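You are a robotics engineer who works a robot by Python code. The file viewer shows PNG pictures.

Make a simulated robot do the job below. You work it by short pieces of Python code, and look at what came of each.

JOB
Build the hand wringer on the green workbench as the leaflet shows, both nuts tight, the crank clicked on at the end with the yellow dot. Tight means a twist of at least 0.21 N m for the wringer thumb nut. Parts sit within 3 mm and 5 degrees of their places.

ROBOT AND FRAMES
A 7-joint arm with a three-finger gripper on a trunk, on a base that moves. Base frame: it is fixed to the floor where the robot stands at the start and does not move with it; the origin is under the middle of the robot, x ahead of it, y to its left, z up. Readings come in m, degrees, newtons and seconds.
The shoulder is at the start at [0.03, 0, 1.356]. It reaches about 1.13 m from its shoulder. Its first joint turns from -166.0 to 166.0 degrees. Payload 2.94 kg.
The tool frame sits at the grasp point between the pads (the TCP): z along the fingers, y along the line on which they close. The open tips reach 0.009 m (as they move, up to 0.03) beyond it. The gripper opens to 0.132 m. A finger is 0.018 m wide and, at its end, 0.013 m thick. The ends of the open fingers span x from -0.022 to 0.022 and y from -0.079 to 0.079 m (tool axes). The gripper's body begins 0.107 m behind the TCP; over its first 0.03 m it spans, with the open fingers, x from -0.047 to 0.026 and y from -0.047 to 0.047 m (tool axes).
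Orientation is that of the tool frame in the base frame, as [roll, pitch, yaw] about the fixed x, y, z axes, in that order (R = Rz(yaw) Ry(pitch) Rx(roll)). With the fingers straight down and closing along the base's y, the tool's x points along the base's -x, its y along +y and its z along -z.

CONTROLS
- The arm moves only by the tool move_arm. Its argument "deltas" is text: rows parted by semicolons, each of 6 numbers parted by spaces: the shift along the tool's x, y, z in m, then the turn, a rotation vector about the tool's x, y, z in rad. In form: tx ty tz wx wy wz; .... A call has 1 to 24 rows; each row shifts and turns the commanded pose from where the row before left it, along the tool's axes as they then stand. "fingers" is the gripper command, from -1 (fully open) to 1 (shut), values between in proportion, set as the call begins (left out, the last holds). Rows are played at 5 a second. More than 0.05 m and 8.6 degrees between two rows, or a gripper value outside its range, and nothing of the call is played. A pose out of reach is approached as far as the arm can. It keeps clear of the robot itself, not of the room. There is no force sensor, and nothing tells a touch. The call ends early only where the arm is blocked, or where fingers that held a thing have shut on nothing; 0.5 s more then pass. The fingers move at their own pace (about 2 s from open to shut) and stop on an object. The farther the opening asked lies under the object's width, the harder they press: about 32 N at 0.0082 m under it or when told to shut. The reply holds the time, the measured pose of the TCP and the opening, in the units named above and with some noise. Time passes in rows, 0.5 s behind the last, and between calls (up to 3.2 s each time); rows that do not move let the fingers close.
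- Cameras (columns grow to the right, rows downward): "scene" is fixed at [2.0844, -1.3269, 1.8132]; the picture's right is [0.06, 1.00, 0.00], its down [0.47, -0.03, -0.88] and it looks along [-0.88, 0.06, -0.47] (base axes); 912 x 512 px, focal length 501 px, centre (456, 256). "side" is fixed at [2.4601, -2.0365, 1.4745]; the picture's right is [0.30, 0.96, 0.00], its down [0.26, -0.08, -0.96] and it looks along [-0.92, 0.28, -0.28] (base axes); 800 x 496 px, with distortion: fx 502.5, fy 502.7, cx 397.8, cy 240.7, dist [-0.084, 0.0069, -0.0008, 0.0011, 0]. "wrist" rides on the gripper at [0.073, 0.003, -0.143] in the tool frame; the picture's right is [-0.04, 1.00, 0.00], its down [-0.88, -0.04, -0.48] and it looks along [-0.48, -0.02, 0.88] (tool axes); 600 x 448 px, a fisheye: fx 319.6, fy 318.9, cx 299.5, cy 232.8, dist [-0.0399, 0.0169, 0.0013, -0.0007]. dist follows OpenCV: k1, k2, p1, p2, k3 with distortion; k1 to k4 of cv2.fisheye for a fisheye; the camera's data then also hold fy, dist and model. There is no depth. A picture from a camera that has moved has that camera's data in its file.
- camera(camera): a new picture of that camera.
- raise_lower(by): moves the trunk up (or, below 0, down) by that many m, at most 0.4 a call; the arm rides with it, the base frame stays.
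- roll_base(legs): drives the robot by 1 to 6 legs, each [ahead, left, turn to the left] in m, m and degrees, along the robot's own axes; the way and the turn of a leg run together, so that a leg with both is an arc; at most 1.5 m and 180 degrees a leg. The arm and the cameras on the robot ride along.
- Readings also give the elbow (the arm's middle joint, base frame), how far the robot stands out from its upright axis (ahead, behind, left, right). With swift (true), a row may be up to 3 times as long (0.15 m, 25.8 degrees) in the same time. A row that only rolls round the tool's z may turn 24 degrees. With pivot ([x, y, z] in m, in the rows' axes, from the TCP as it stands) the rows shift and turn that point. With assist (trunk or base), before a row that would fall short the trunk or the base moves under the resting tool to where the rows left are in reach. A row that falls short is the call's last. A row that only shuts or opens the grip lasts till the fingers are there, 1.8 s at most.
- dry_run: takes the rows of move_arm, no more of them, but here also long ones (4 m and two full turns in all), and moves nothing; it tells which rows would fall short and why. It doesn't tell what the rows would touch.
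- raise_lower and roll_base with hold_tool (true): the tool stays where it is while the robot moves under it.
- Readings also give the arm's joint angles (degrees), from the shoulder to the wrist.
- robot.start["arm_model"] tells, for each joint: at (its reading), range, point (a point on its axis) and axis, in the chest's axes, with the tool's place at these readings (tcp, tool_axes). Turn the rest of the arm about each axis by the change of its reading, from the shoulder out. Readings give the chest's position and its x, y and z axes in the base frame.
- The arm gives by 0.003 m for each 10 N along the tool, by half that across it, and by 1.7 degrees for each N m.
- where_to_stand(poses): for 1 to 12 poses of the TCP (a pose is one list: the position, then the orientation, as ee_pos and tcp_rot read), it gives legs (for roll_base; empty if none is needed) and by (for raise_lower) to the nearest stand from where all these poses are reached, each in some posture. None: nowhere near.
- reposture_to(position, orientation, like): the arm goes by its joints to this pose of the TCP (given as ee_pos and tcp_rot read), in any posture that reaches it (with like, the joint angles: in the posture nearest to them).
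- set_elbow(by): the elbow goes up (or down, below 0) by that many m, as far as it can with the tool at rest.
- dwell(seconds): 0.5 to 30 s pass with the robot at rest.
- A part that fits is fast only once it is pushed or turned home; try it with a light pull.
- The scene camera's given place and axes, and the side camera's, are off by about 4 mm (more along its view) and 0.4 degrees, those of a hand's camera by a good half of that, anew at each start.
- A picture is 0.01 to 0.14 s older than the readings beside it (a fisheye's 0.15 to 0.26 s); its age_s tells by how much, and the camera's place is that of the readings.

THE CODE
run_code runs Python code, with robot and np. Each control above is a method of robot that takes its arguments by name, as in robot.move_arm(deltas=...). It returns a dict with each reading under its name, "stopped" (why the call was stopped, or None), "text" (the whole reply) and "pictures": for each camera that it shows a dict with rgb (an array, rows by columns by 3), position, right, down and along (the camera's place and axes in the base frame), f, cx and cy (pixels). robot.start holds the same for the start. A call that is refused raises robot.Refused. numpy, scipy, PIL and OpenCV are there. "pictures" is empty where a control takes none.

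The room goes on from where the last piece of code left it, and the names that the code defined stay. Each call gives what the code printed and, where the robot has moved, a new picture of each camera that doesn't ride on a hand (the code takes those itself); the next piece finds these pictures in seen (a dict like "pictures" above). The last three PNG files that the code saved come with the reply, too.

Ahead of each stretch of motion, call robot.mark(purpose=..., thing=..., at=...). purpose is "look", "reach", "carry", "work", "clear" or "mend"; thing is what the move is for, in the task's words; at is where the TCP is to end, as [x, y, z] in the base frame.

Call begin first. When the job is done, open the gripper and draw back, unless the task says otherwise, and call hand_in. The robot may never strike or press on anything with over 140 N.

Request:
begin()

```text
The code runs in /workdir/runs/start0.
clock: 0.0
ee_pos: [0.2324, -0.4678, 1.1757]
tcp_rot: [179.8, -0.2, 180.0]
opening: 0.1321
joint angles: [66.9, 9.2, 27.7, 102.0, 0.0, 41.0, -66.9]
elbow: [0.1108, -0.1877, 1.731]
trunk travel left (down, up): [-0.42, 0.12]
robot x, y, heading: [-0.0004, 0.0026, -0.0]
stands out: [0.29, 0.27, 0.27, 0.557]
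chest position: [0.0025, -0.0037, 1.3556]
chest axes: [[1.0, 0.0, -0.002], [0.0, 1.0, 0.0025], [0.002, -0.0025, 1.0]]
at 0 s; pictures: scene, side
```

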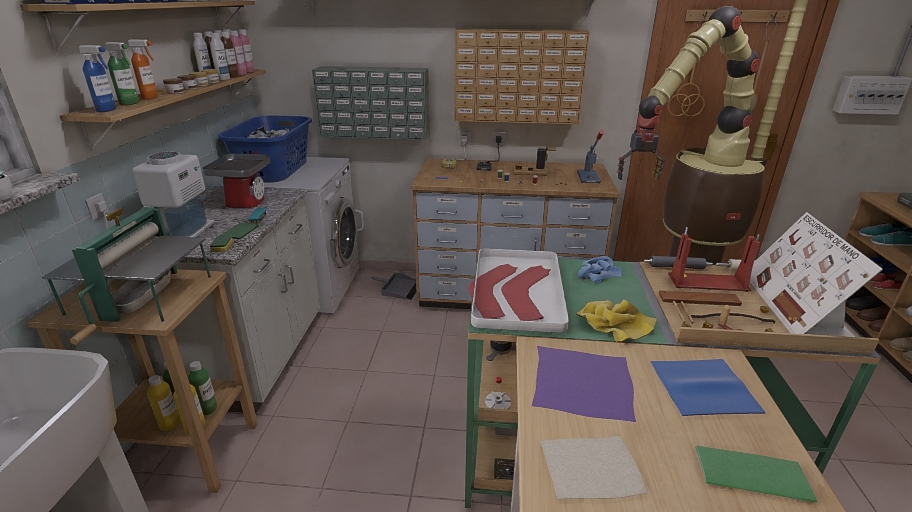

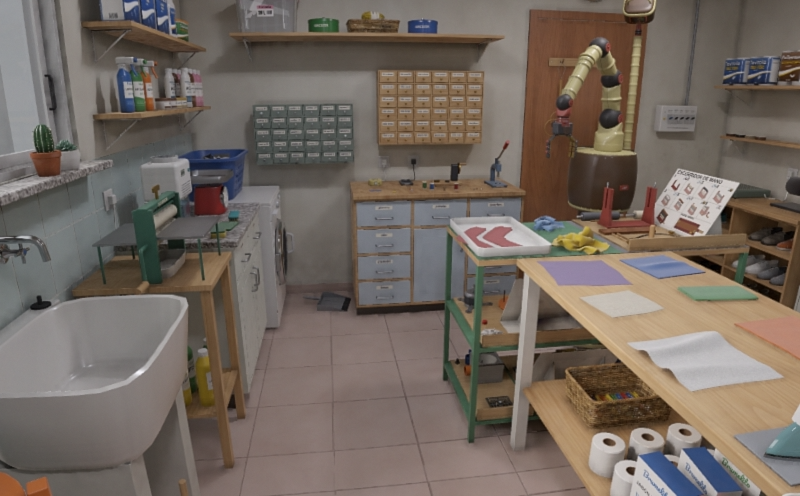

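```python
import numpy as np, cv2
from PIL import Image
print(robot.start.keys())
print(robot.start['text'])
print(robot.start['arm_model'])
P=robot.start['pictures']
for k,v in P.items(): print(k,{a:b for a,b in v.items() if a!='rgb'})
def crop(img,box,s,name):
    x0,y0,x1,y1=box
    im=Image.fromarray(img[y0:y1,x0:x1]).resize((int((x1-x0)*s),int((y1-y0)*s)),Image.LANCZOS); im.save(name)
crop(P['scene']['rgb'],(630,190,900,370),5,'a.png')
crop(P['side']['rgb'],(560,150,770,280),6,'b.png')
w=robot.camera(camera='wrist')
print(w['text'])
Image.fromarray(w['pictures']['wrist']['rgb']).save('c.png')
```

```text
dict_keys(['stopped', 'text', 'clock', 'ee_pos', 'tcp_rot', 'opening', 'joint angles', 'elbow', 'trunk travel left (down, up)', 'robot x, y, heading', 'stands out', 'chest position', 'chest axes', 'pictures', 'arm_model'])
clock: 0.0
ee_pos: [0.2324, -0.4678, 1.1757]
tcp_rot: [179.8, -0.2, 180.0]
opening: 0.1321
joint angles: [66.9, 9.2, 27.7, 102.0, 0.0, 41.0, -66.9]
elbow: [0.1108, -0.1877, 1.731]
trunk travel left (down, up): [-0.42, 0.12]
robot x, y, heading: [-0.0004, 0.0026, -0.0]
stands out: [0.29, 0.27, 0.27, 0.557]
chest position: [0.0025, -0.0037, 1.3556]
chest axes: [[1.0, 0.0, -0.002], [0.0, 1.0, 0.0025], [0.002, -0.0025, 1.0]]
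{'at': [66.88, 9.21, 27.65, 102.03, 0.02, 41.01, -66.9], 'range': [[-164.0, 164.0], [-84.0, 118.0], [-26.0, 95.0], [2.0, 147.0], [-164.0, 164.0], [-115.0, 115.0], [-172.0, 172.0]], 'point': [[0.0277, 0.003, -0.1769], [0.0273, 0.0034, 0.0011], [0.0409, -0.029, 0.2219], [0.1064, -0.1825, 0.3764], [0.1529, -0.2914, 0.3046], [0.2258, -0.4617, 0.0937], [0.226, -0.4619, 0.0237]], 'axis': [[0.002, -0.0025, -1.0], [0.9197, 0.3926, 0.0008], [0.9197, 0.3926, 0.0008], [0.9197, 0.3926, 0.0008], [0.2596, -0.6066, -0.7514], [0.9198, 0.3924, 0.0011], [0.0029, -0.0041, -1.0]], 'slides': [False, False, False, False, False, False, False], 'tcp': [0.2266, -0.4627, -0.1743], 'tool_axes': [[-1.0, 0.0, -0.0029], [0.0, 1.0, -0.0041], [0.0029, -0.0041, -1.0]]}
scene {'position': array([ 2.0844, -1.3269,  1.8132]), 'right': array([0.0642, 0.9979, 0.    ]), 'down': array([ 0.4698, -0.0302, -0.8822]), 'along': array([-0.8804,  0.0566, -0.4708]), 'f': 500.6, 'cx': 456.0, 'cy': 256.0, 'age_s': 0.099}
wrist {'position': array([ 0.1587, -0.4663,  1.321 ]), 'right': array([4.360e-02, 9.991e-01, 9.000e-04]), 'down': array([ 0.8795, -0.0387,  0.4744]), 'along': array([ 0.474 , -0.0199, -0.8803]), 'f': 319.6, 'cx': 299.5, 'cy': 232.8, 'fy': 318.9, 'dist': array([-0.0399,  0.0169,  0.0013, -0.0007]), 'model': 'fisheye', 'age_s': 0.192}
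side {'position': array([ 2.4601, -2.0365,  1.4745]), 'right': array([0.2953, 0.9554, 0.    ]), 'down': array([ 0.2648, -0.0819, -0.9608]), 'along': array([-0.918 ,  0.2838, -0.2772]), 'f': 502.5, 'cx': 397.8, 'cy': 240.7, 'fy': 502.7, 'dist': array([-0.084 ,  0.0069, -0.0008,  0.0011,  0.    ]), 'model': 'radial', 'age_s': 0.117}
taken
at 0 s; pictures: a.png, b.png, c.png
```

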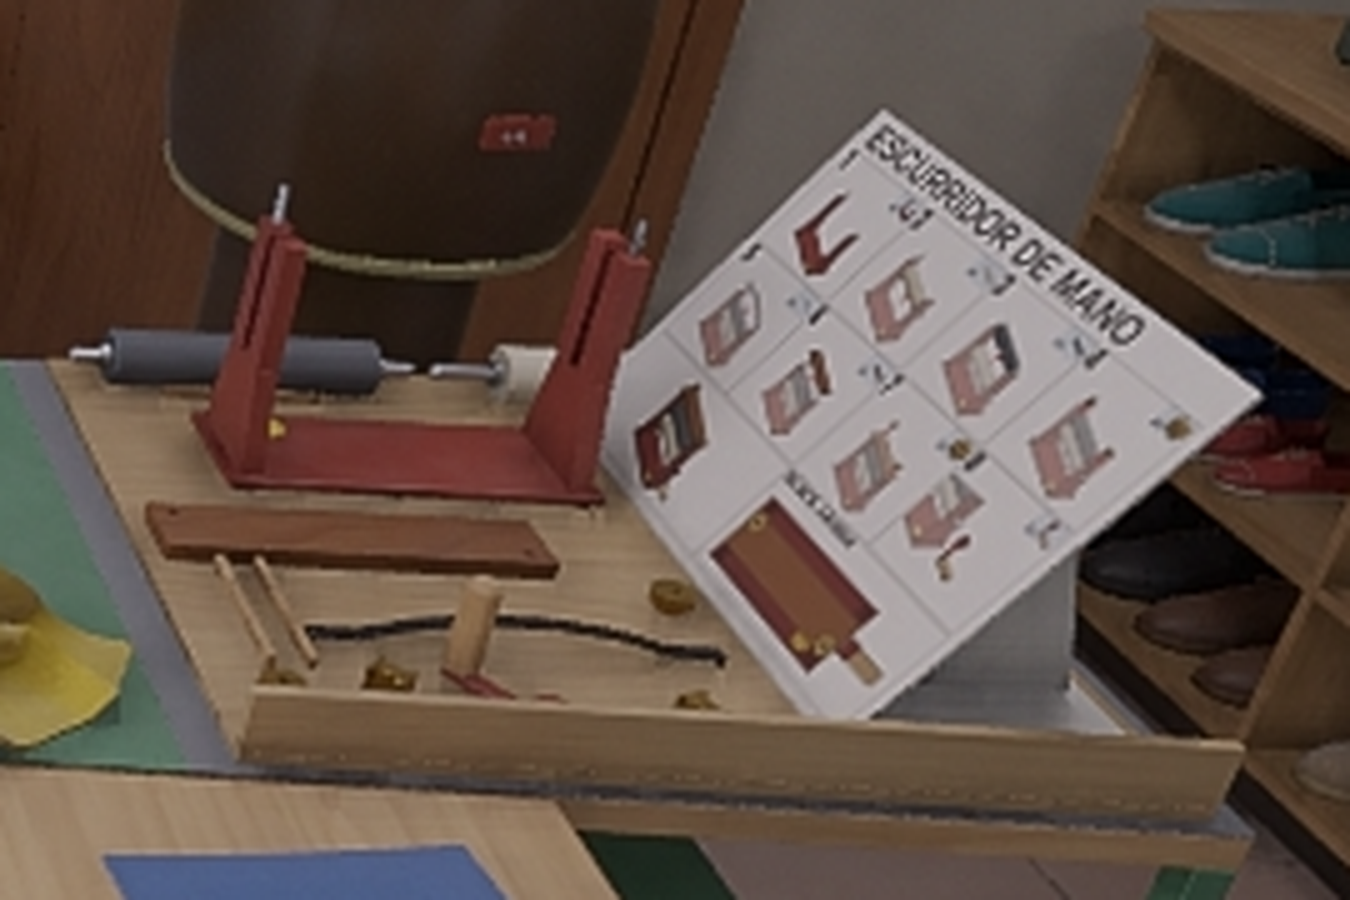

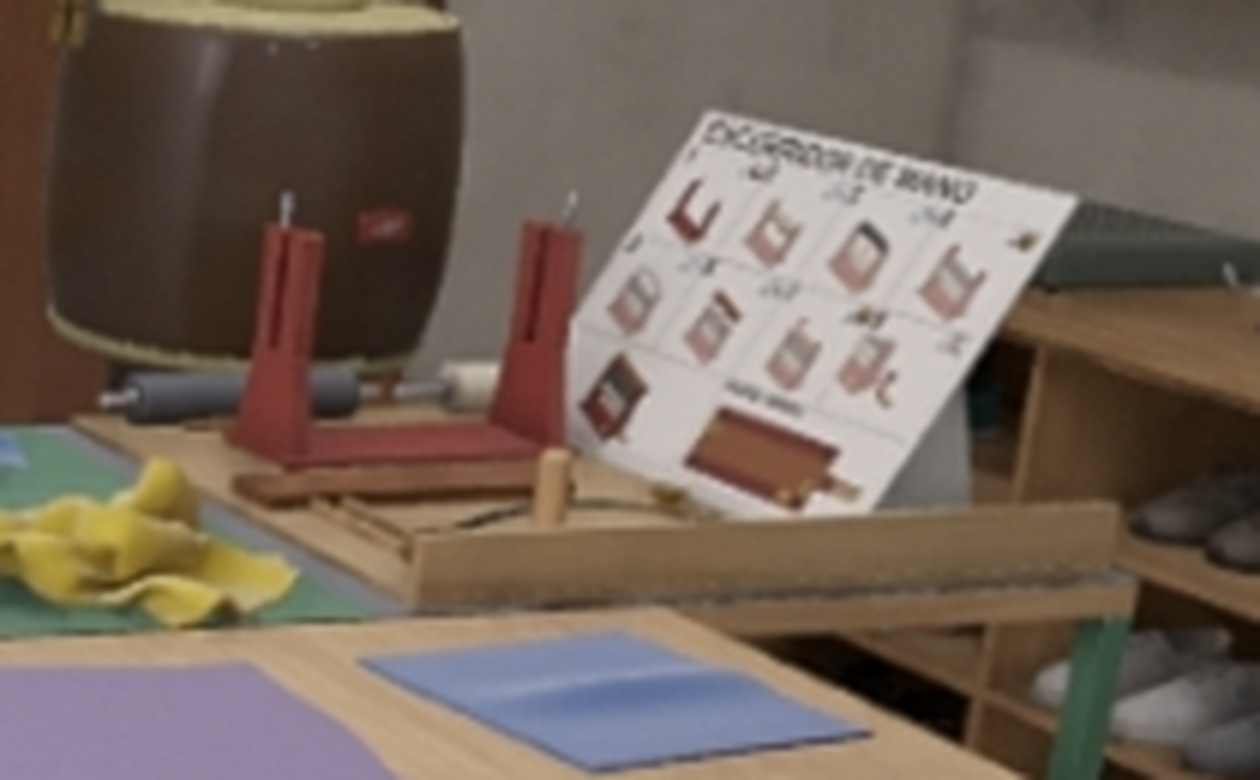

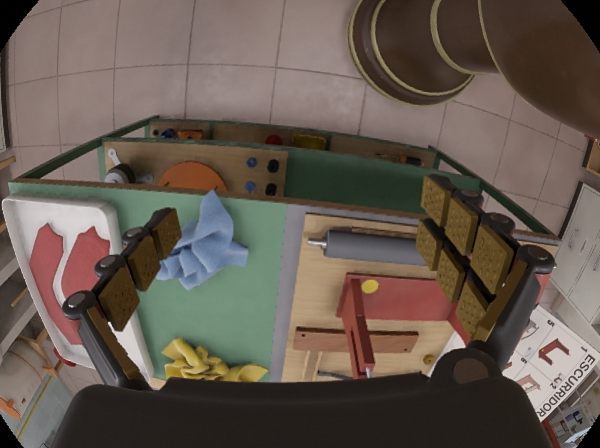

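```python
from scipy.spatial.transform import Rotation as Rot
from scipy.optimize import least_squares
def ray(c,u,v):
    fx=c['f']; fy=c.get('fy',fx)
    K=np.array([[fx,0,c['cx']],[0,fy,c['cy']],[0,0,1.]])
    p=np.array([[[u,v]]],float)
    if c.get('model')=='fisheye':
        xd=(u-c['cx'])/fx; yd=(v-c['cy'])/fy; td=np.hypot(xd,yd); t=td; k=c['dist']
        for i in range(20): t=td/(1+k[0]*t**2+k[1]*t**4+k[2]*t**6+k[3]*t**8)
        d=np.array([np.sin(t)*xd/max(td,1e-9),np.sin(t)*yd/max(td,1e-9),np.cos(t)])
    elif c.get('model')=='radial':
        q=cv2.undistortPoints(p,K,np.array(c['dist']))[0,0]; d=np.array([q[0],q[1],1])
    else: d=np.array([(u-c['cx'])/fx,(v-c['cy'])/fy,1])
    d=d[0]*c['right']+d[1]*c['down']+d[2]*c['along']
    return np.array(c['position']),d/np.linalg.norm(d)
def proj(c,X):
    X=np.atleast_2d(np.array(X,float)); q=(X-c['position'])@np.array([c['right'],c['down'],c['along']]).T
    fx=c['f']; fy=c.get('fy',fx)
    if c.get('model')=='fisheye':
        r=np.hypot(q[:,0],q[:,1]); t=np.arctan2(r,q[:,2]); k=c['dist']
        td=t*(1+k[0]*t**2+k[1]*t**4+k[2]*t**6+k[3]*t**8); x=td*q[:,0]/np.maximum(r,1e-12); y=td*q[:,1]/np.maximum(r,1e-12)
    else:
        x=q[:,0]/q[:,2]; y=q[:,1]/q[:,2]
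        if c.get('model')=='radial':
            k1,k2,p1,p2,k3=c['dist']; r2=x*x+y*y; g=1+k1*r2+k2*r2**2+k3*r2**3
            x,y=x*g+2*p1*x*y+p2*(r2+2*x*x), y*g+p1*(r2+2*y*y)+2*p2*x*y
    o=np.stack([fx*x+c['cx'],fy*y+c['cy']],1)
    return o[0] if len(o)==1 else o
def tri(obs):
    A=np.zeros((3,3)); b=np.zeros(3)
    for c,u,v in obs:
        o,d=ray(c,u,v); M=np.eye(3)-np.outer(d,d); A+=M; b+=M@o
    X=np.linalg.solve(A,b)
    r=least_squares(lambda X:np.concatenate([proj(c,X)-[u,v] for c,u,v in obs]),X)
    return r.x.round(4), r.fun.round(1)
def onz(c,u,v,z):
    o,d=ray(c,u,v); return (o+d*(z-o[2])/d[2]).round(4)
S=P['scene']; D=P['side']; W0=w['pictures']['wrist']
sa=lambda x,y:(S,630+x/5-.5,190+y/5-.5)
sb=lambda x,y:(D,560+x/6-.5,150+y/6-.5)
print('stud L',tri([sa(284,186),sb(288,193)]), tri([sa(284,186),sb(288,193),(W0,370,376)]))
print('stud R',tri([sa(643,222),sb(573,193)]))
print('dot',tri([sa(273,428),(W0,370,286)]))
print('grey tip',tri([sa(70,354),sb(100,401),(W0,308,241)]))
print('crank top',tri([sa(485,585),sb(555,452)]))
print('board corner',tri([sa(47,360),sb(70,418),(W0,306,213)]))
print('leaf TL',tri([sa(882,108),sb(706,110)]))
print('leaf TR',tri([sa(1264,395),sb(1079,197)]))
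crop(W0['rgb'],(270,180,600,448),4,'c.png')
```

```text
stud L (array([ 0.5896, -0.4483,  1.102 ]), array([-0.5, -0.5,  0.7,  0.6])) (array([ 0.5102, -0.3896,  1.0741]), array([ 3.4, -3.1, -1. ,  3.2, -1.1, -0.4]))
stud R (array([ 0.6715, -0.2472,  1.1075]), array([-0.4, -0.5,  0.7,  0.5]))
dot (array([ 0.5168, -0.3558,  0.868 ]), array([ 3.1, -1. , -1.6, -0.8]))
grey tip (array([ 0.4082, -0.4661,  0.8842]), array([ 4.2, -2.8,  0.2,  3.4, -1.7, -0.4]))
crank top (array([ 0.87  , -0.4278,  0.9644]), array([-0.6, -0.7,  1.1,  0.8]))
board corner (array([ 0.3712, -0.4671,  0.8594]), array([ 3.8, -2.9,  0.1,  3.7, -1.5, -0.3]))
leaf TL (array([ 0.6091, -0.0567,  1.1566]), array([-0.4, -0.5,  0.7,  0.5]))
leaf TR (array([ 0.9931, -0.1139,  1.1535]), array([-0.3, -0.3,  0.6,  0.3]))
at 0 s; pictures: c.png
```

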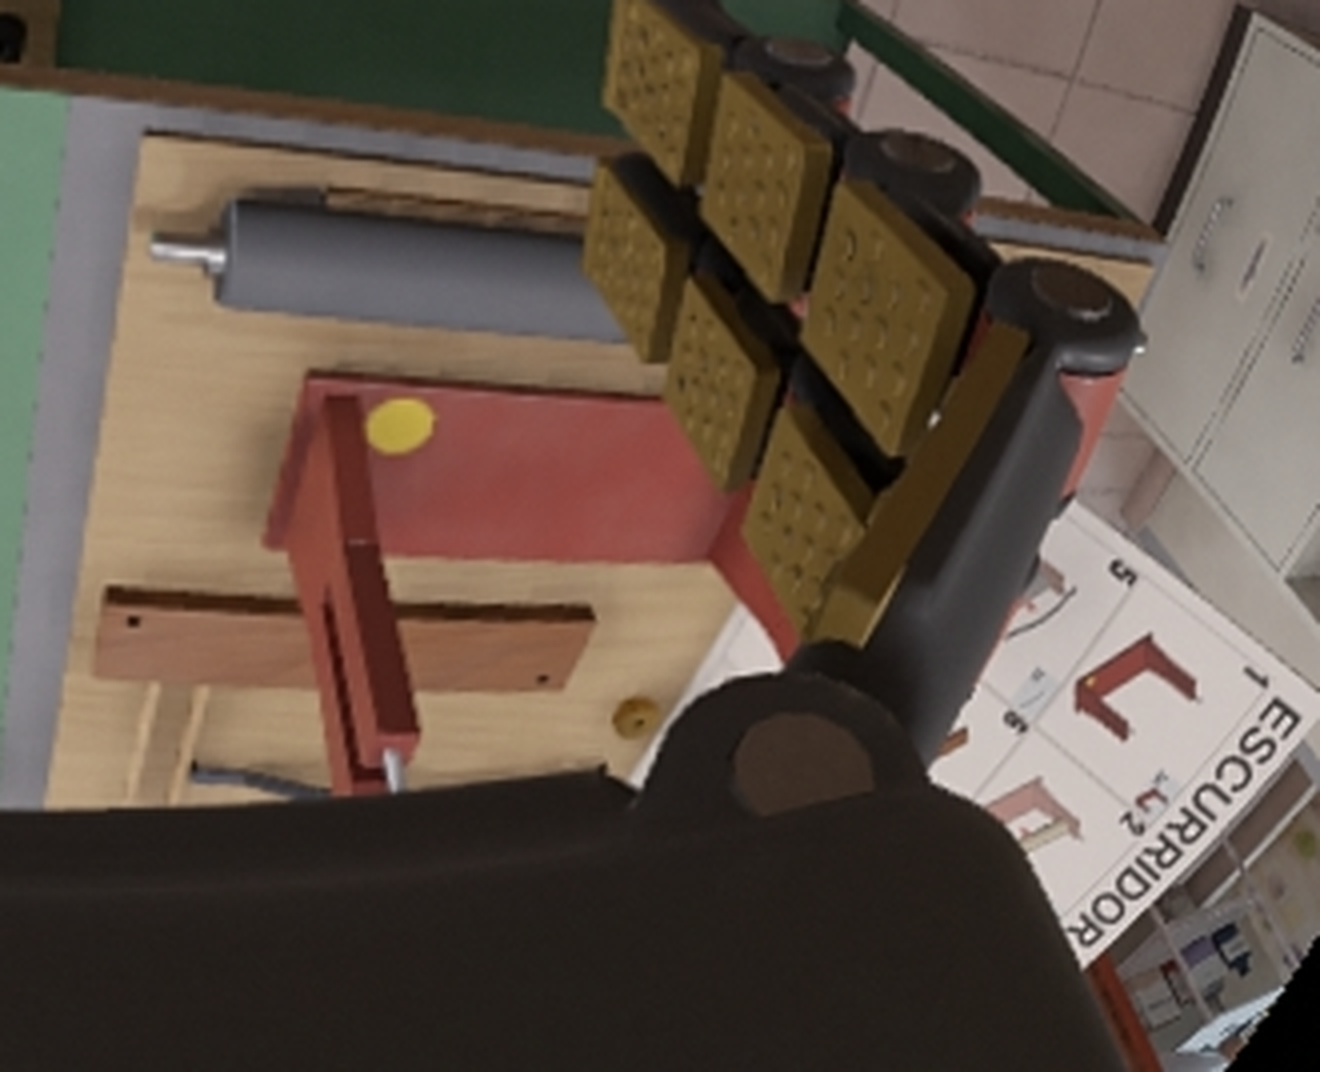

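```python
import pickle
from scipy.spatial.transform import Slerp
def RPY(r,p,y): return Rot.from_euler('xyz',[r,p,y],degrees=True)
def DOWN(yaw): return RPY(180,0,yaw)
st={'p':np.array(robot.start['ee_pos'],float),'R':RPY(*robot.start['tcp_rot']),'last':robot.start}
def rows_from(poses,p=None,R=None):
    p=st['p'] if p is None else p; R=st['R'] if R is None else R
    out=[]
    for q,Q in poses:
        out.append(np.r_[R.inv().apply(q-p),(R.inv()*Q).as_rotvec()]); p,R=q,Q
    return out
def txt(rows): return '; '.join(' '.join('%.6f'%x for x in r) for r in rows)
def plan(wps,v=0.04,wd=7.5,blend=0.03,ease=True,nmin=1):
    ps=[st['p']]+[np.array(a,float) for a,b in wps]; Rs=[st['R']]
    for a,b in wps: Rs.append(Rs[-1] if b is None else b)
    L=[max(np.linalg.norm(ps[i+1]-ps[i])/v,np.degrees((Rs[i].inv()*Rs[i+1]).magnitude())/wd,1e-6) for i in range(len(wps))]
    T=np.r_[0,np.cumsum(L)]; sl=Slerp(T,Rot.concatenate(Rs)); ps=np.array(ps)
    lin=lambda t:np.array([np.interp(t,T,ps[:,k]) for k in range(3)])
    def pos(t):
        for i in range(1,len(T)-1):
            h=min(blend/v,L[i-1]/2,L[i]/2)
            if abs(t-T[i])<h:
                s=(t-T[i]+h)/(2*h); return (1-s)**2*lin(T[i]-h)+2*s*(1-s)*ps[i]+s*s*lin(T[i]+h)
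        return lin(t)
    n=max(nmin,int(np.ceil(T[-1]+(1.2 if ease and T[-1]>1 else 0))))
    wgt=np.ones(n)
    if ease and n>=3: wgt[0]=.5; wgt[-1]=.35
    ts=np.minimum(np.cumsum(wgt)/wgt.sum()*T[-1],T[-1])
    return [(pos(t),sl(t)) for t in ts]
def show(r):
    print('t',r.get('clock'),'pos',r['ee_pos'],'rot',r['tcp_rot'],'open',r['opening'],'J',r['joint angles'],'stopped',r['stopped'])
def play(poses,fingers=None,**kw):
    r=None
    for i in range(0,len(poses),24):
        ch=poses[i:i+24]; a=dict(deltas=txt(rows_from(ch)),**kw)
        if fingers is not None and i==0: a['fingers']=fingers
        r=robot.move_arm(**a); st['last']=r; st['p'],st['R']=ch[-1]
        show(r)
        e=np.array(r['ee_pos'])-st['p']; er=np.degrees((RPY(*r['tcp_rot'])*st['R'].inv()).as_rotvec())
        print('   err mm',(e*1000).round(1),'deg',er.round(2))
        if r['stopped']:
            print(r['text']); st['p']=np.array(r['ee_pos']); st['R']=RPY(*r['tcp_rot']); break
    return r
def go(wps,fingers=None,v=0.04,wd=7.5,blend=0.03,nmin=1,**kw): return play(plan(wps,v,wd,blend,nmin=nmin),fingers,**kw)
def dry(wps):
    R=st['R']; ps=[]
    for a,b in wps:
        R=R if b is None else b; ps.append((np.array(a,float),R))
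    r=robot.dry_run(deltas=txt(rows_from(ps))); print(r['text']); return r
def F(o): return float(np.clip(1-2*o/0.132,-1,1))
pics={'W0':W0}
def snap(name,n=4,cam='wrist'):
    cs=[robot.camera(camera=cam)['pictures'][cam] for i in range(n)]
    c=dict(cs[-1]); c['rgb']=np.mean([x['rgb'].astype(float) for x in cs],0).round().astype(np.uint8)
    for k in ['position','right','down','along']: c[k]=np.mean([x[k] for x in cs],0)
    c['tp']=st['p'].copy(); c['tR']=st['R']; c['sd']=np.std([x['position'] for x in cs],0)
    pics[name]=c; return c
c=snap('W0',8); print(c['position'],c['sd'])
print(robot.camera(camera='wrist').keys())
S=snap('S0',12,'scene'); D=snap('D0',12,'side')
dry([([0.62,-0.40,1.19],DOWN(180)),([0.72,-0.30,1.19],DOWN(265)),([0.44,-0.10,1.19],DOWN(265)),([0.44,-0.10,0.89],DOWN(265))])
src=np.float32([sa(882,108)[1:],sa(1264,395)[1:],sa(838,745)[1:],sa(565,412)[1:]])
H=cv2.getPerspectiveTransform(src,np.float32([[0,0],[1200,0],[1200,1000],[0,1000]]))
Image.fromarray(cv2.warpPerspective(S['rgb'],H,(1200,1000),flags=cv2.INTER_LANCZOS4)).save('a.png')
crop(S['rgb'],(635,220,805,345),8,'b.png')
```

```text
[ 0.1587 -0.4663  1.321 ] [2.77555756e-17 0.00000000e+00 0.00000000e+00]
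dict_keys(['stopped', 'text', 'taken', 'pictures'])
every row is in reach
at 0 s; pictures: scene, side, a.png, b.png
```

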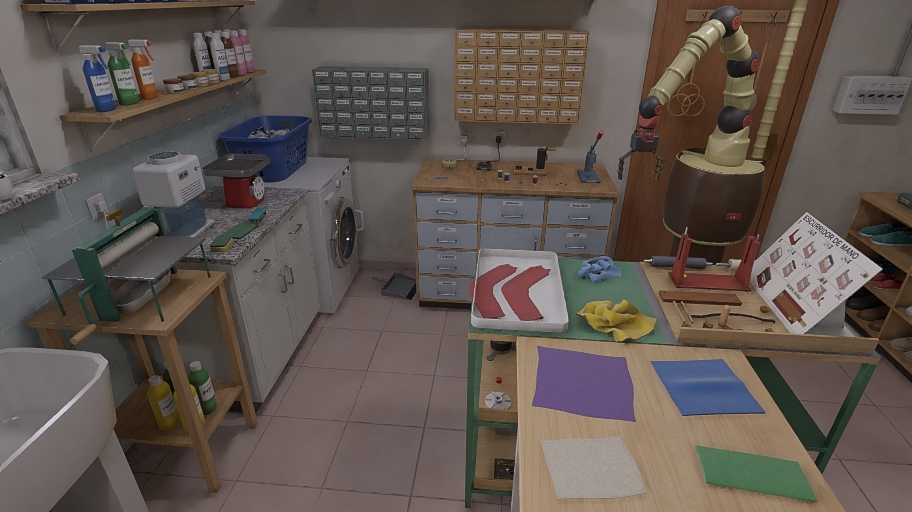

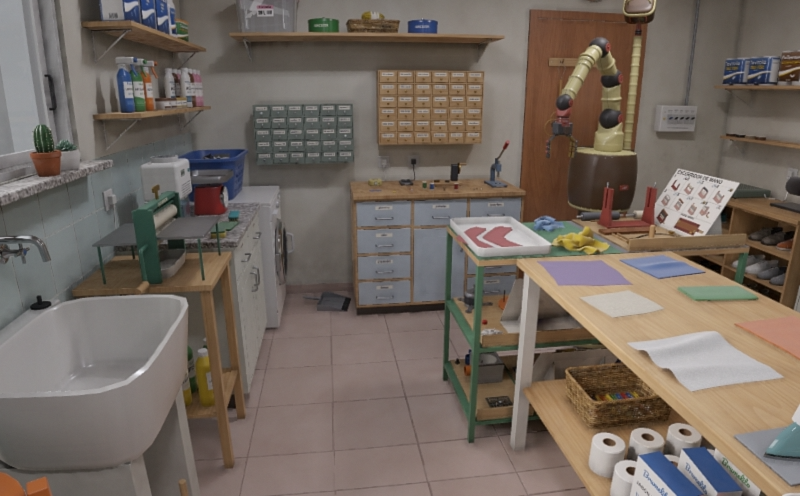

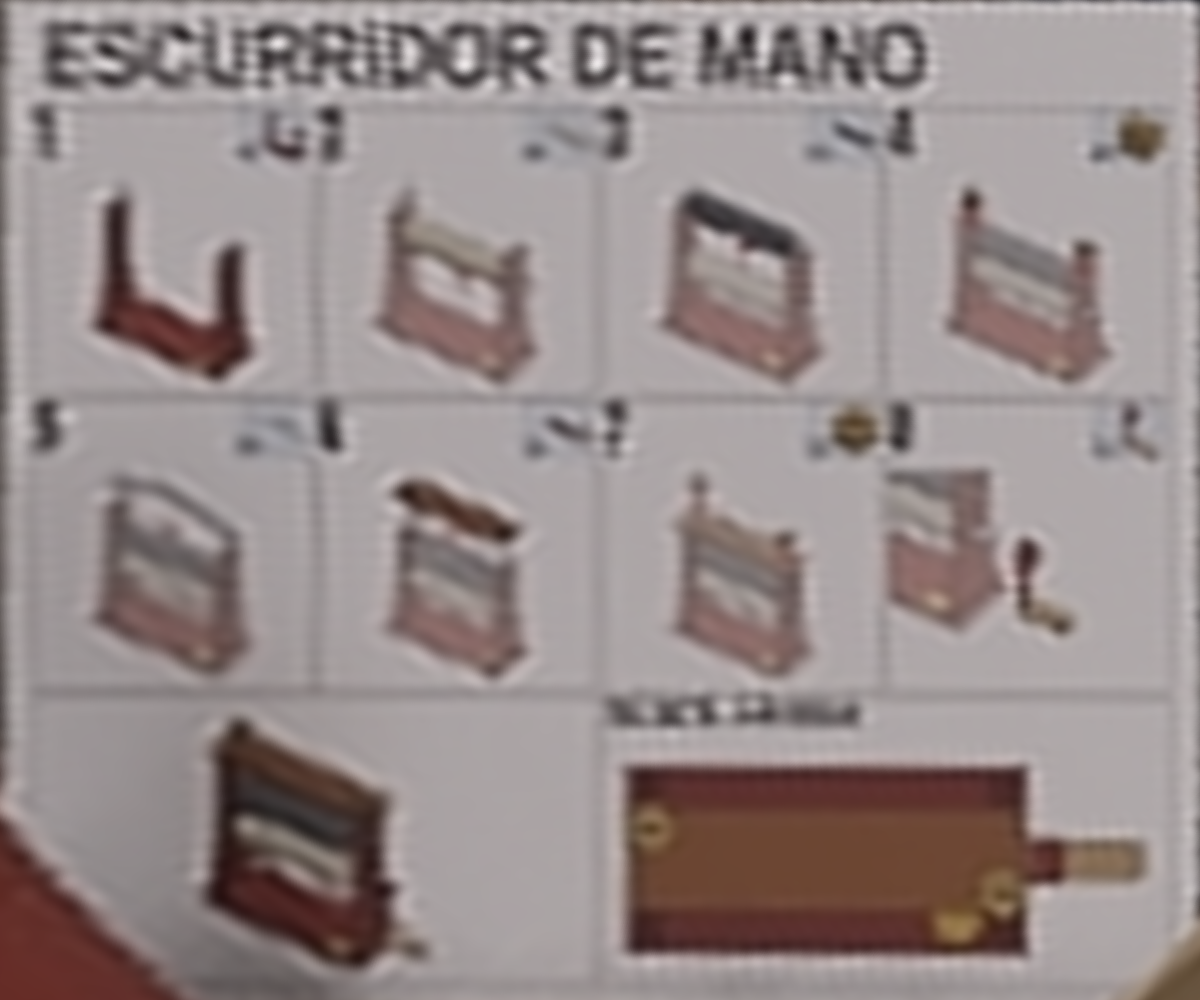

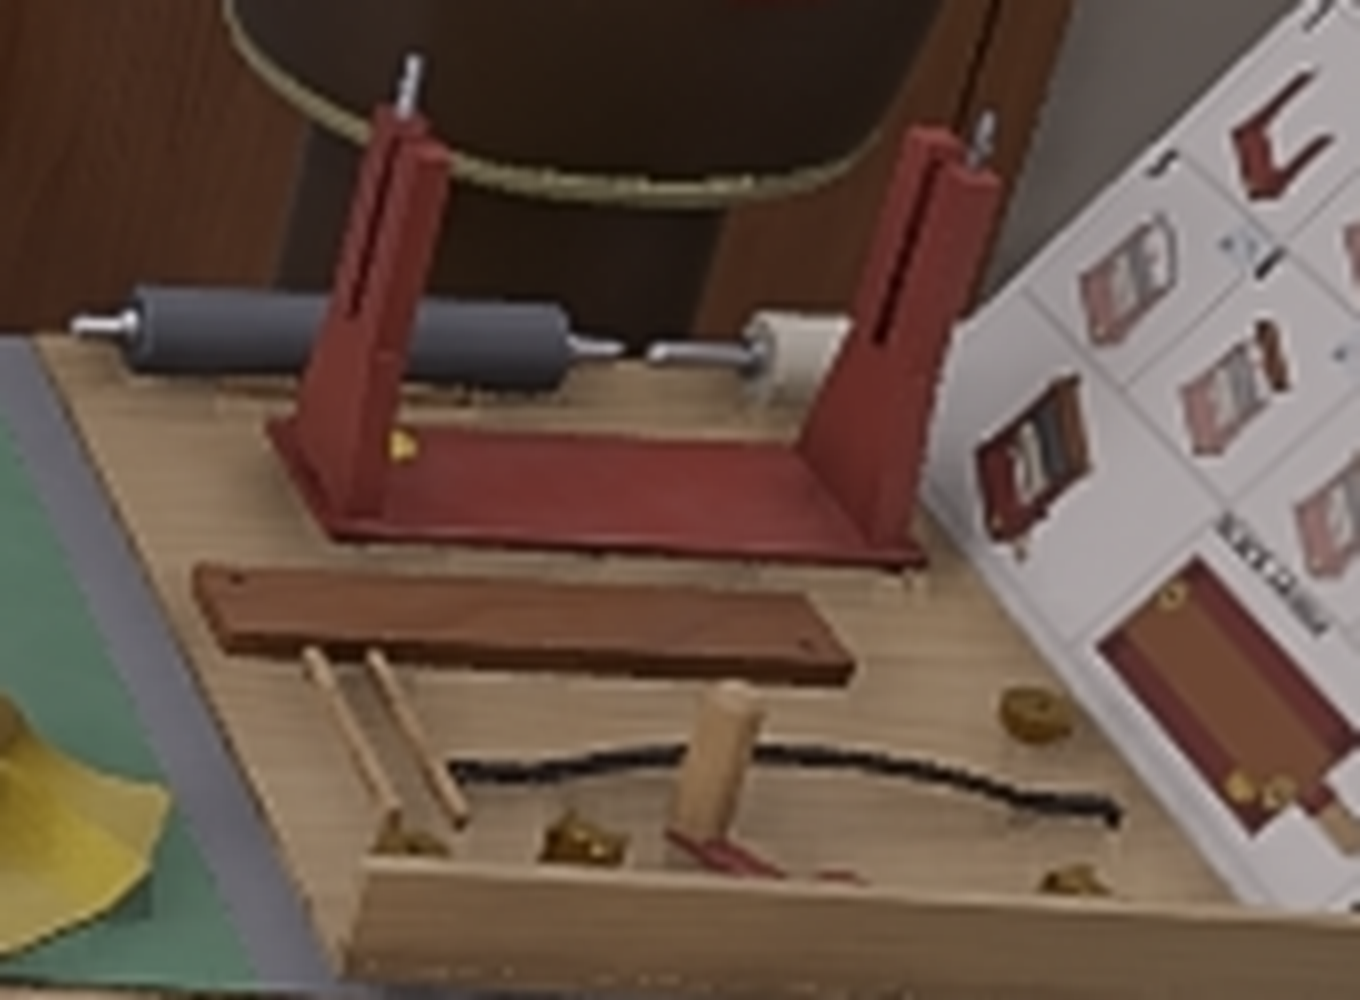

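```python
robot.mark(purpose='reach',thing='white lower roller',at=[0.44,-0.10,0.89])
r=go([([0.50,-0.37,1.16],DOWN(215))])
c=snap('W1'); crop(c['rgb'],(0,0,600,448),2.5,'a.png')
r=go([([0.555,-0.28,1.15],DOWN(268))])
c=snap('W2'); crop(c['rgb'],(0,0,600,448),2.5,'b.png')
print(r['text'])
```

```text
t 3.0 pos [0.498, -0.3681, 1.1634] rot [-179.8, 0.1, -145.2] open 0.1321 J [38.3, 20.0, 25.2, 89.2, 0.0, 45.1, -73.2] stopped None
   err mm [-2.   1.9  3.4] deg [-0.11 -0.2  -0.2 ]
t 5.3 pos [0.5549, -0.2803, 1.1538] rot [-179.9, -0.3, -92.2] open 0.1321 J [28.1, 20.3, 26.0, 89.2, -0.3, 43.9, -115.7] stopped None
   err mm [-0.1 -0.3  3.8] deg [-0.3  -0.09 -0.2 ]
clock: 5.3
ee_pos: [0.5549, -0.2803, 1.1538]
tcp_rot: [-179.9, -0.3, -92.2]
opening: 0.1321
joint angles: [28.1, 20.3, 26.0, 89.2, -0.3, 43.9, -115.7]
elbow: [0.2659, -0.1258, 1.6929]
joints allow a turn about the tool's z of: [280.0, -50.0]
trunk travel left (down, up): [-0.42, 0.12]
robot x, y, heading: [-0.0004, 0.0026, -0.0]
stands out: [0.643, 0.27, 0.27, 0.375]
chest position: [0.0064, -0.0016, 1.3552]
chest axes: [[1.0, 0.0, -0.0047], [0.0, 1.0, 0.0012], [0.0047, -0.0012, 1.0]]
at 5 s; pictures: scene, side, a.png, b.png
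```

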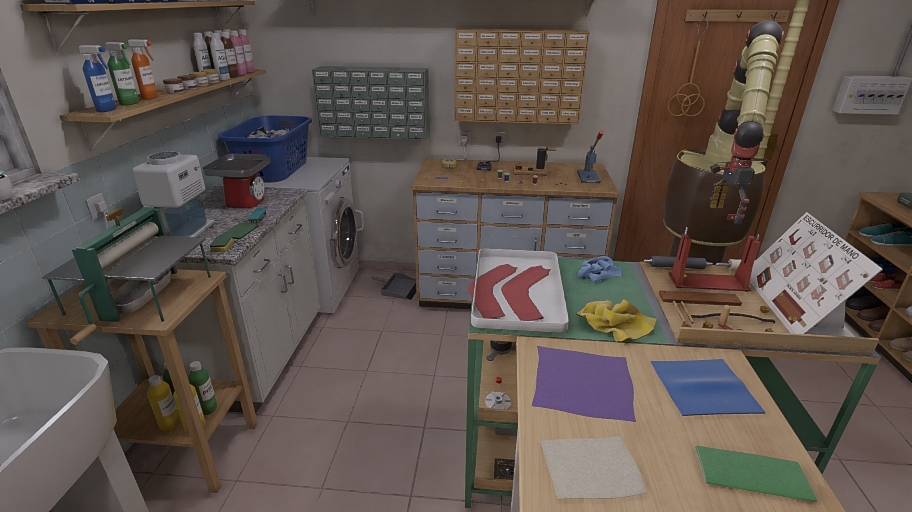

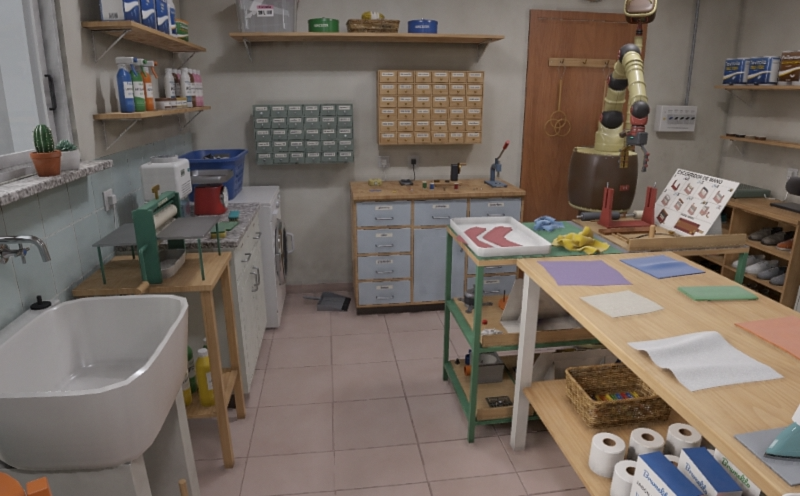

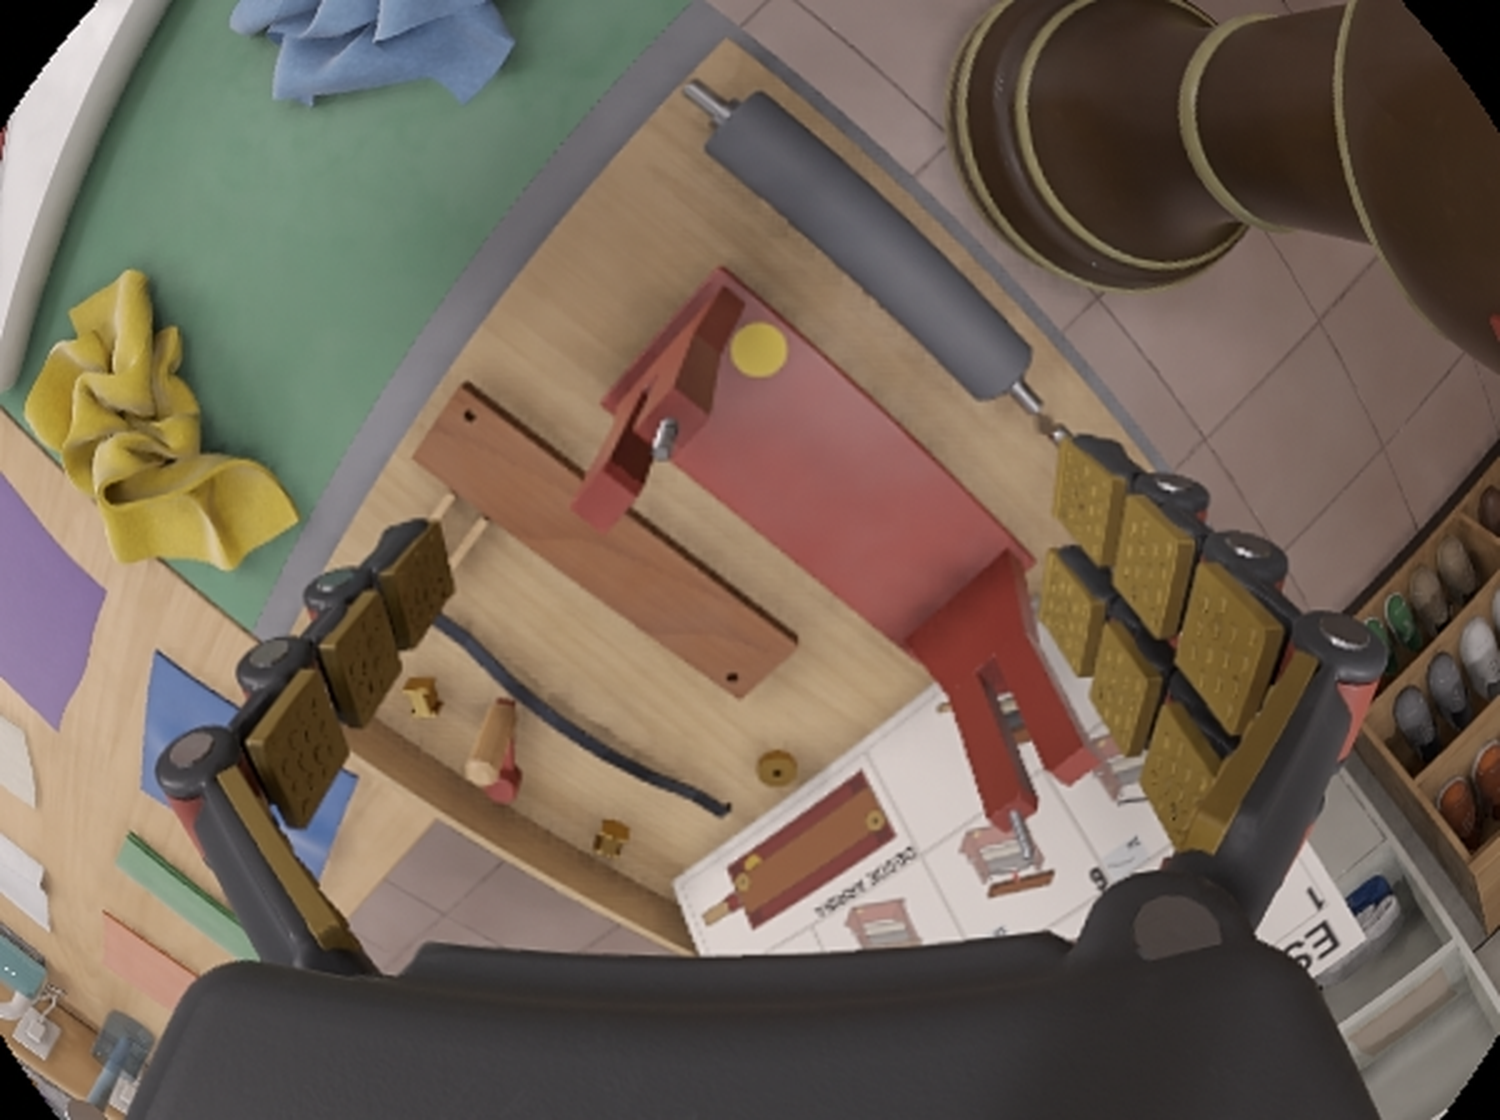

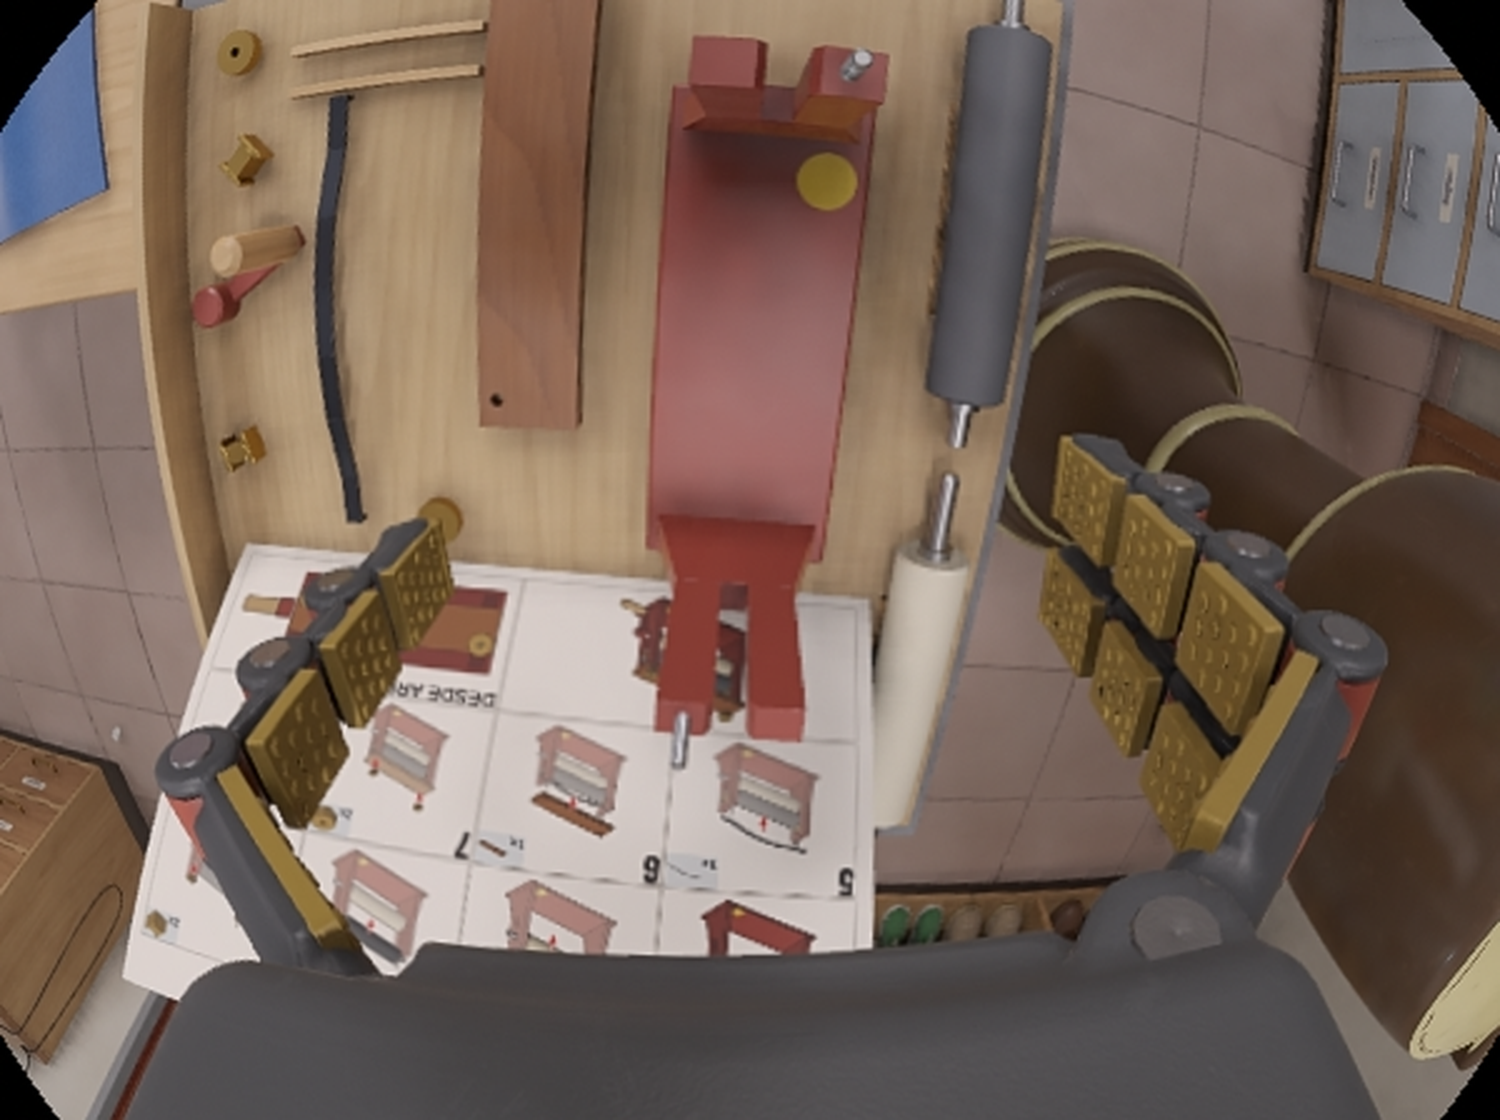

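```python
def k(name,x,y,s=2.5,o=(0,0)): return (pics[name],o[0]+x/s-.5,o[1]+y/s-.5)
k0=lambda x,y:k('W0',x,y,4,(270,180))
pts={
'dot':[k0(401,426),k('W1',759,350),k('W2',827,182)],
'barholeR':[k0(542,679),k('W1',732,677),k('W2',496,400)],
'barholeL':[k0(133,621),k('W1',469,415)],
'studL':[k('W1',661,452),k('W2',851,71)],
'studR':[k('W1',1028,860),k('W2',678,763)],
'nut1':[k0(637,718),k('W1',777,772)],
'cranktop':[k('W1',481,773),k('W2',226,256)],
'hub':[k('W1',502,790),k('W2',207,307)],
'springR':[k('W1',727,809),k('W2',355,520)],
'springL':[k0(192,772),k('W2',339,98)],
'greyR':[k('W1',1038,408),k('W2',957,444)],
'greyL':[k0(152,247),k('W1',688,88)],
'baseLL':[k0(308,375),k('W1',722,268)],
'baseLH':[k0(262,546),k('W1',602,407),k('W2',672,87)],
'baseRL':[k('W1',1033,563),k('W2',821,562)],
'leafBR':[k('W1',673,882),k('W2',246,545)],
'blk1':[k('W1',422,697),k('W2',246,159)],
'blk2':[k('W1',610,840),k('W2',241,449)],
'boardc':[k0(144,135),k('W1',727,40)],
'prLa':[k('W1',572,507),k('W2',693,37)],
'prLb':[k('W1',604,533),k('W2',690,85)],
}
for n,o in pts.items(): print(n,*tri(o))
def ortho(c,x0,x1,y0,y1,z,res=0.0005,grid=0.01,name=None,gain=1):
    # picture: right=+y, down=+x
    xs=np.arange(x0,x1,res)+res/2; ys=np.arange(y0,y1,res)+res/2
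    X,Y=np.meshgrid(xs,ys,indexing='ij'); uv=proj(c,np.stack([X.ravel(),Y.ravel(),np.full(X.size,z)],1)).astype(np.float32)
    im=cv2.remap(c['rgb'],uv[:,0].reshape(X.shape),uv[:,1].reshape(X.shape),cv2.INTER_CUBIC)
    im=np.clip(im.astype(float)*gain,0,255).astype(np.uint8)
    if grid:
        for x in np.arange(np.ceil(x0/grid-1e-6)*grid,x1,grid):
            i=int(round((x-x0)/res)); cv2.putText(im,'%.3f'%x,(0,i+4),0,.4,(0,255,255),1)
            for y in np.arange(np.ceil(y0/grid-1e-6)*grid,y1,grid):
                j=int(round((y-y0)/res)); cv2.circle(im,(j,i),1,(0,255,255),-1)
        for y in np.arange(np.ceil(y0/grid-1e-6)*grid,y1,grid):
            j=int(round((y-y0)/res)); cv2.putText(im,'%.3f'%y,(j-22,10),0,.4,(0,255,255),1)
    if name: Image.fromarray(im).save(name)
    return im
ortho(pics['W2'],0.35,0.95,-0.5,0.1,0.86,0.0005,0.05,'a.png');
ortho(pics['W1'],0.35,0.95,-0.5,0.1,0.86,0.0005,0.05,'b.png');
Image.fromarray(pics['W2']['rgb'][215:400,40:360][::-1,::-1]).resize((1600,925),Image.LANCZOS).save('c.png')
```

```text
dot [ 0.5095 -0.3569  0.8792] [-0.5 -0.2 -0.4  0.5  0.5  0.4]
barholeR [ 0.6994 -0.2567  0.8782] [-0.3 -0.3 -0.6  0.4  0.5  0.4]
barholeL [ 0.6246 -0.4802  0.8821] [-0.2  0.1  0.2  0. ]
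studL [ 0.519  -0.3876  1.074 ] [ 0.2  0.  -0.1 -0.2]
studR [ 0.5896 -0.1683  1.084 ] [-1.3 -0.7  0.4  1.1]
nut1 [ 0.7548 -0.1834  0.8749] [-0. -0.  0.  0.]
cranktop [ 0.8173 -0.3743  0.9396] [-0.7  0.1  0.4  0.4]
hub [ 0.8802 -0.3499  0.8858] [-1.   0.2  0.7  0.6]
springR [ 0.8301 -0.1826  0.8484] [-0.9 -0.1  0.5  0.6]
springL [ 0.7722 -0.4521  0.871 ] [-0.5  0.3  0.2  0.4]
greyR [ 0.4461 -0.2102  0.8857] [-1.  -0.3  0.4  0.9]
greyL [ 0.406  -0.4643  0.8904] [-0.  0.  0.  0.]
baseLL [ 0.4809 -0.3982  0.8762] [ 0.4 -0.1 -0.3 -0.1]
baseLH [ 0.584  -0.4156  0.8739] [ 0.4  0.1 -0.9 -0.4  0.2  0.7]
baseRL [ 0.5254 -0.139   0.8748] [ 0.1  0.  -0.  -0.1]
leafBR [ 0.9248 -0.1788  0.8588] [-0.7 -0.1  0.4  0.5]
blk1 [ 0.8355 -0.4329  0.8809] [-0.4  0.1  0.3  0.3]
blk2 [ 0.8878 -0.2538  0.8769] [-0.4  0.   0.3  0.3]
boardc [ 0.3696 -0.4654  0.8652] [ 0.1 -0.  -0.1 -0. ]
prLa [ 0.561  -0.404   1.0536] [-1.5 -0.   0.6  1.1]
prLb [ 0.5634 -0.3889  1.0538] [-0.7 -0.   0.3  0.5]
at 5 s; pictures: a.png, b.png, c.png
```

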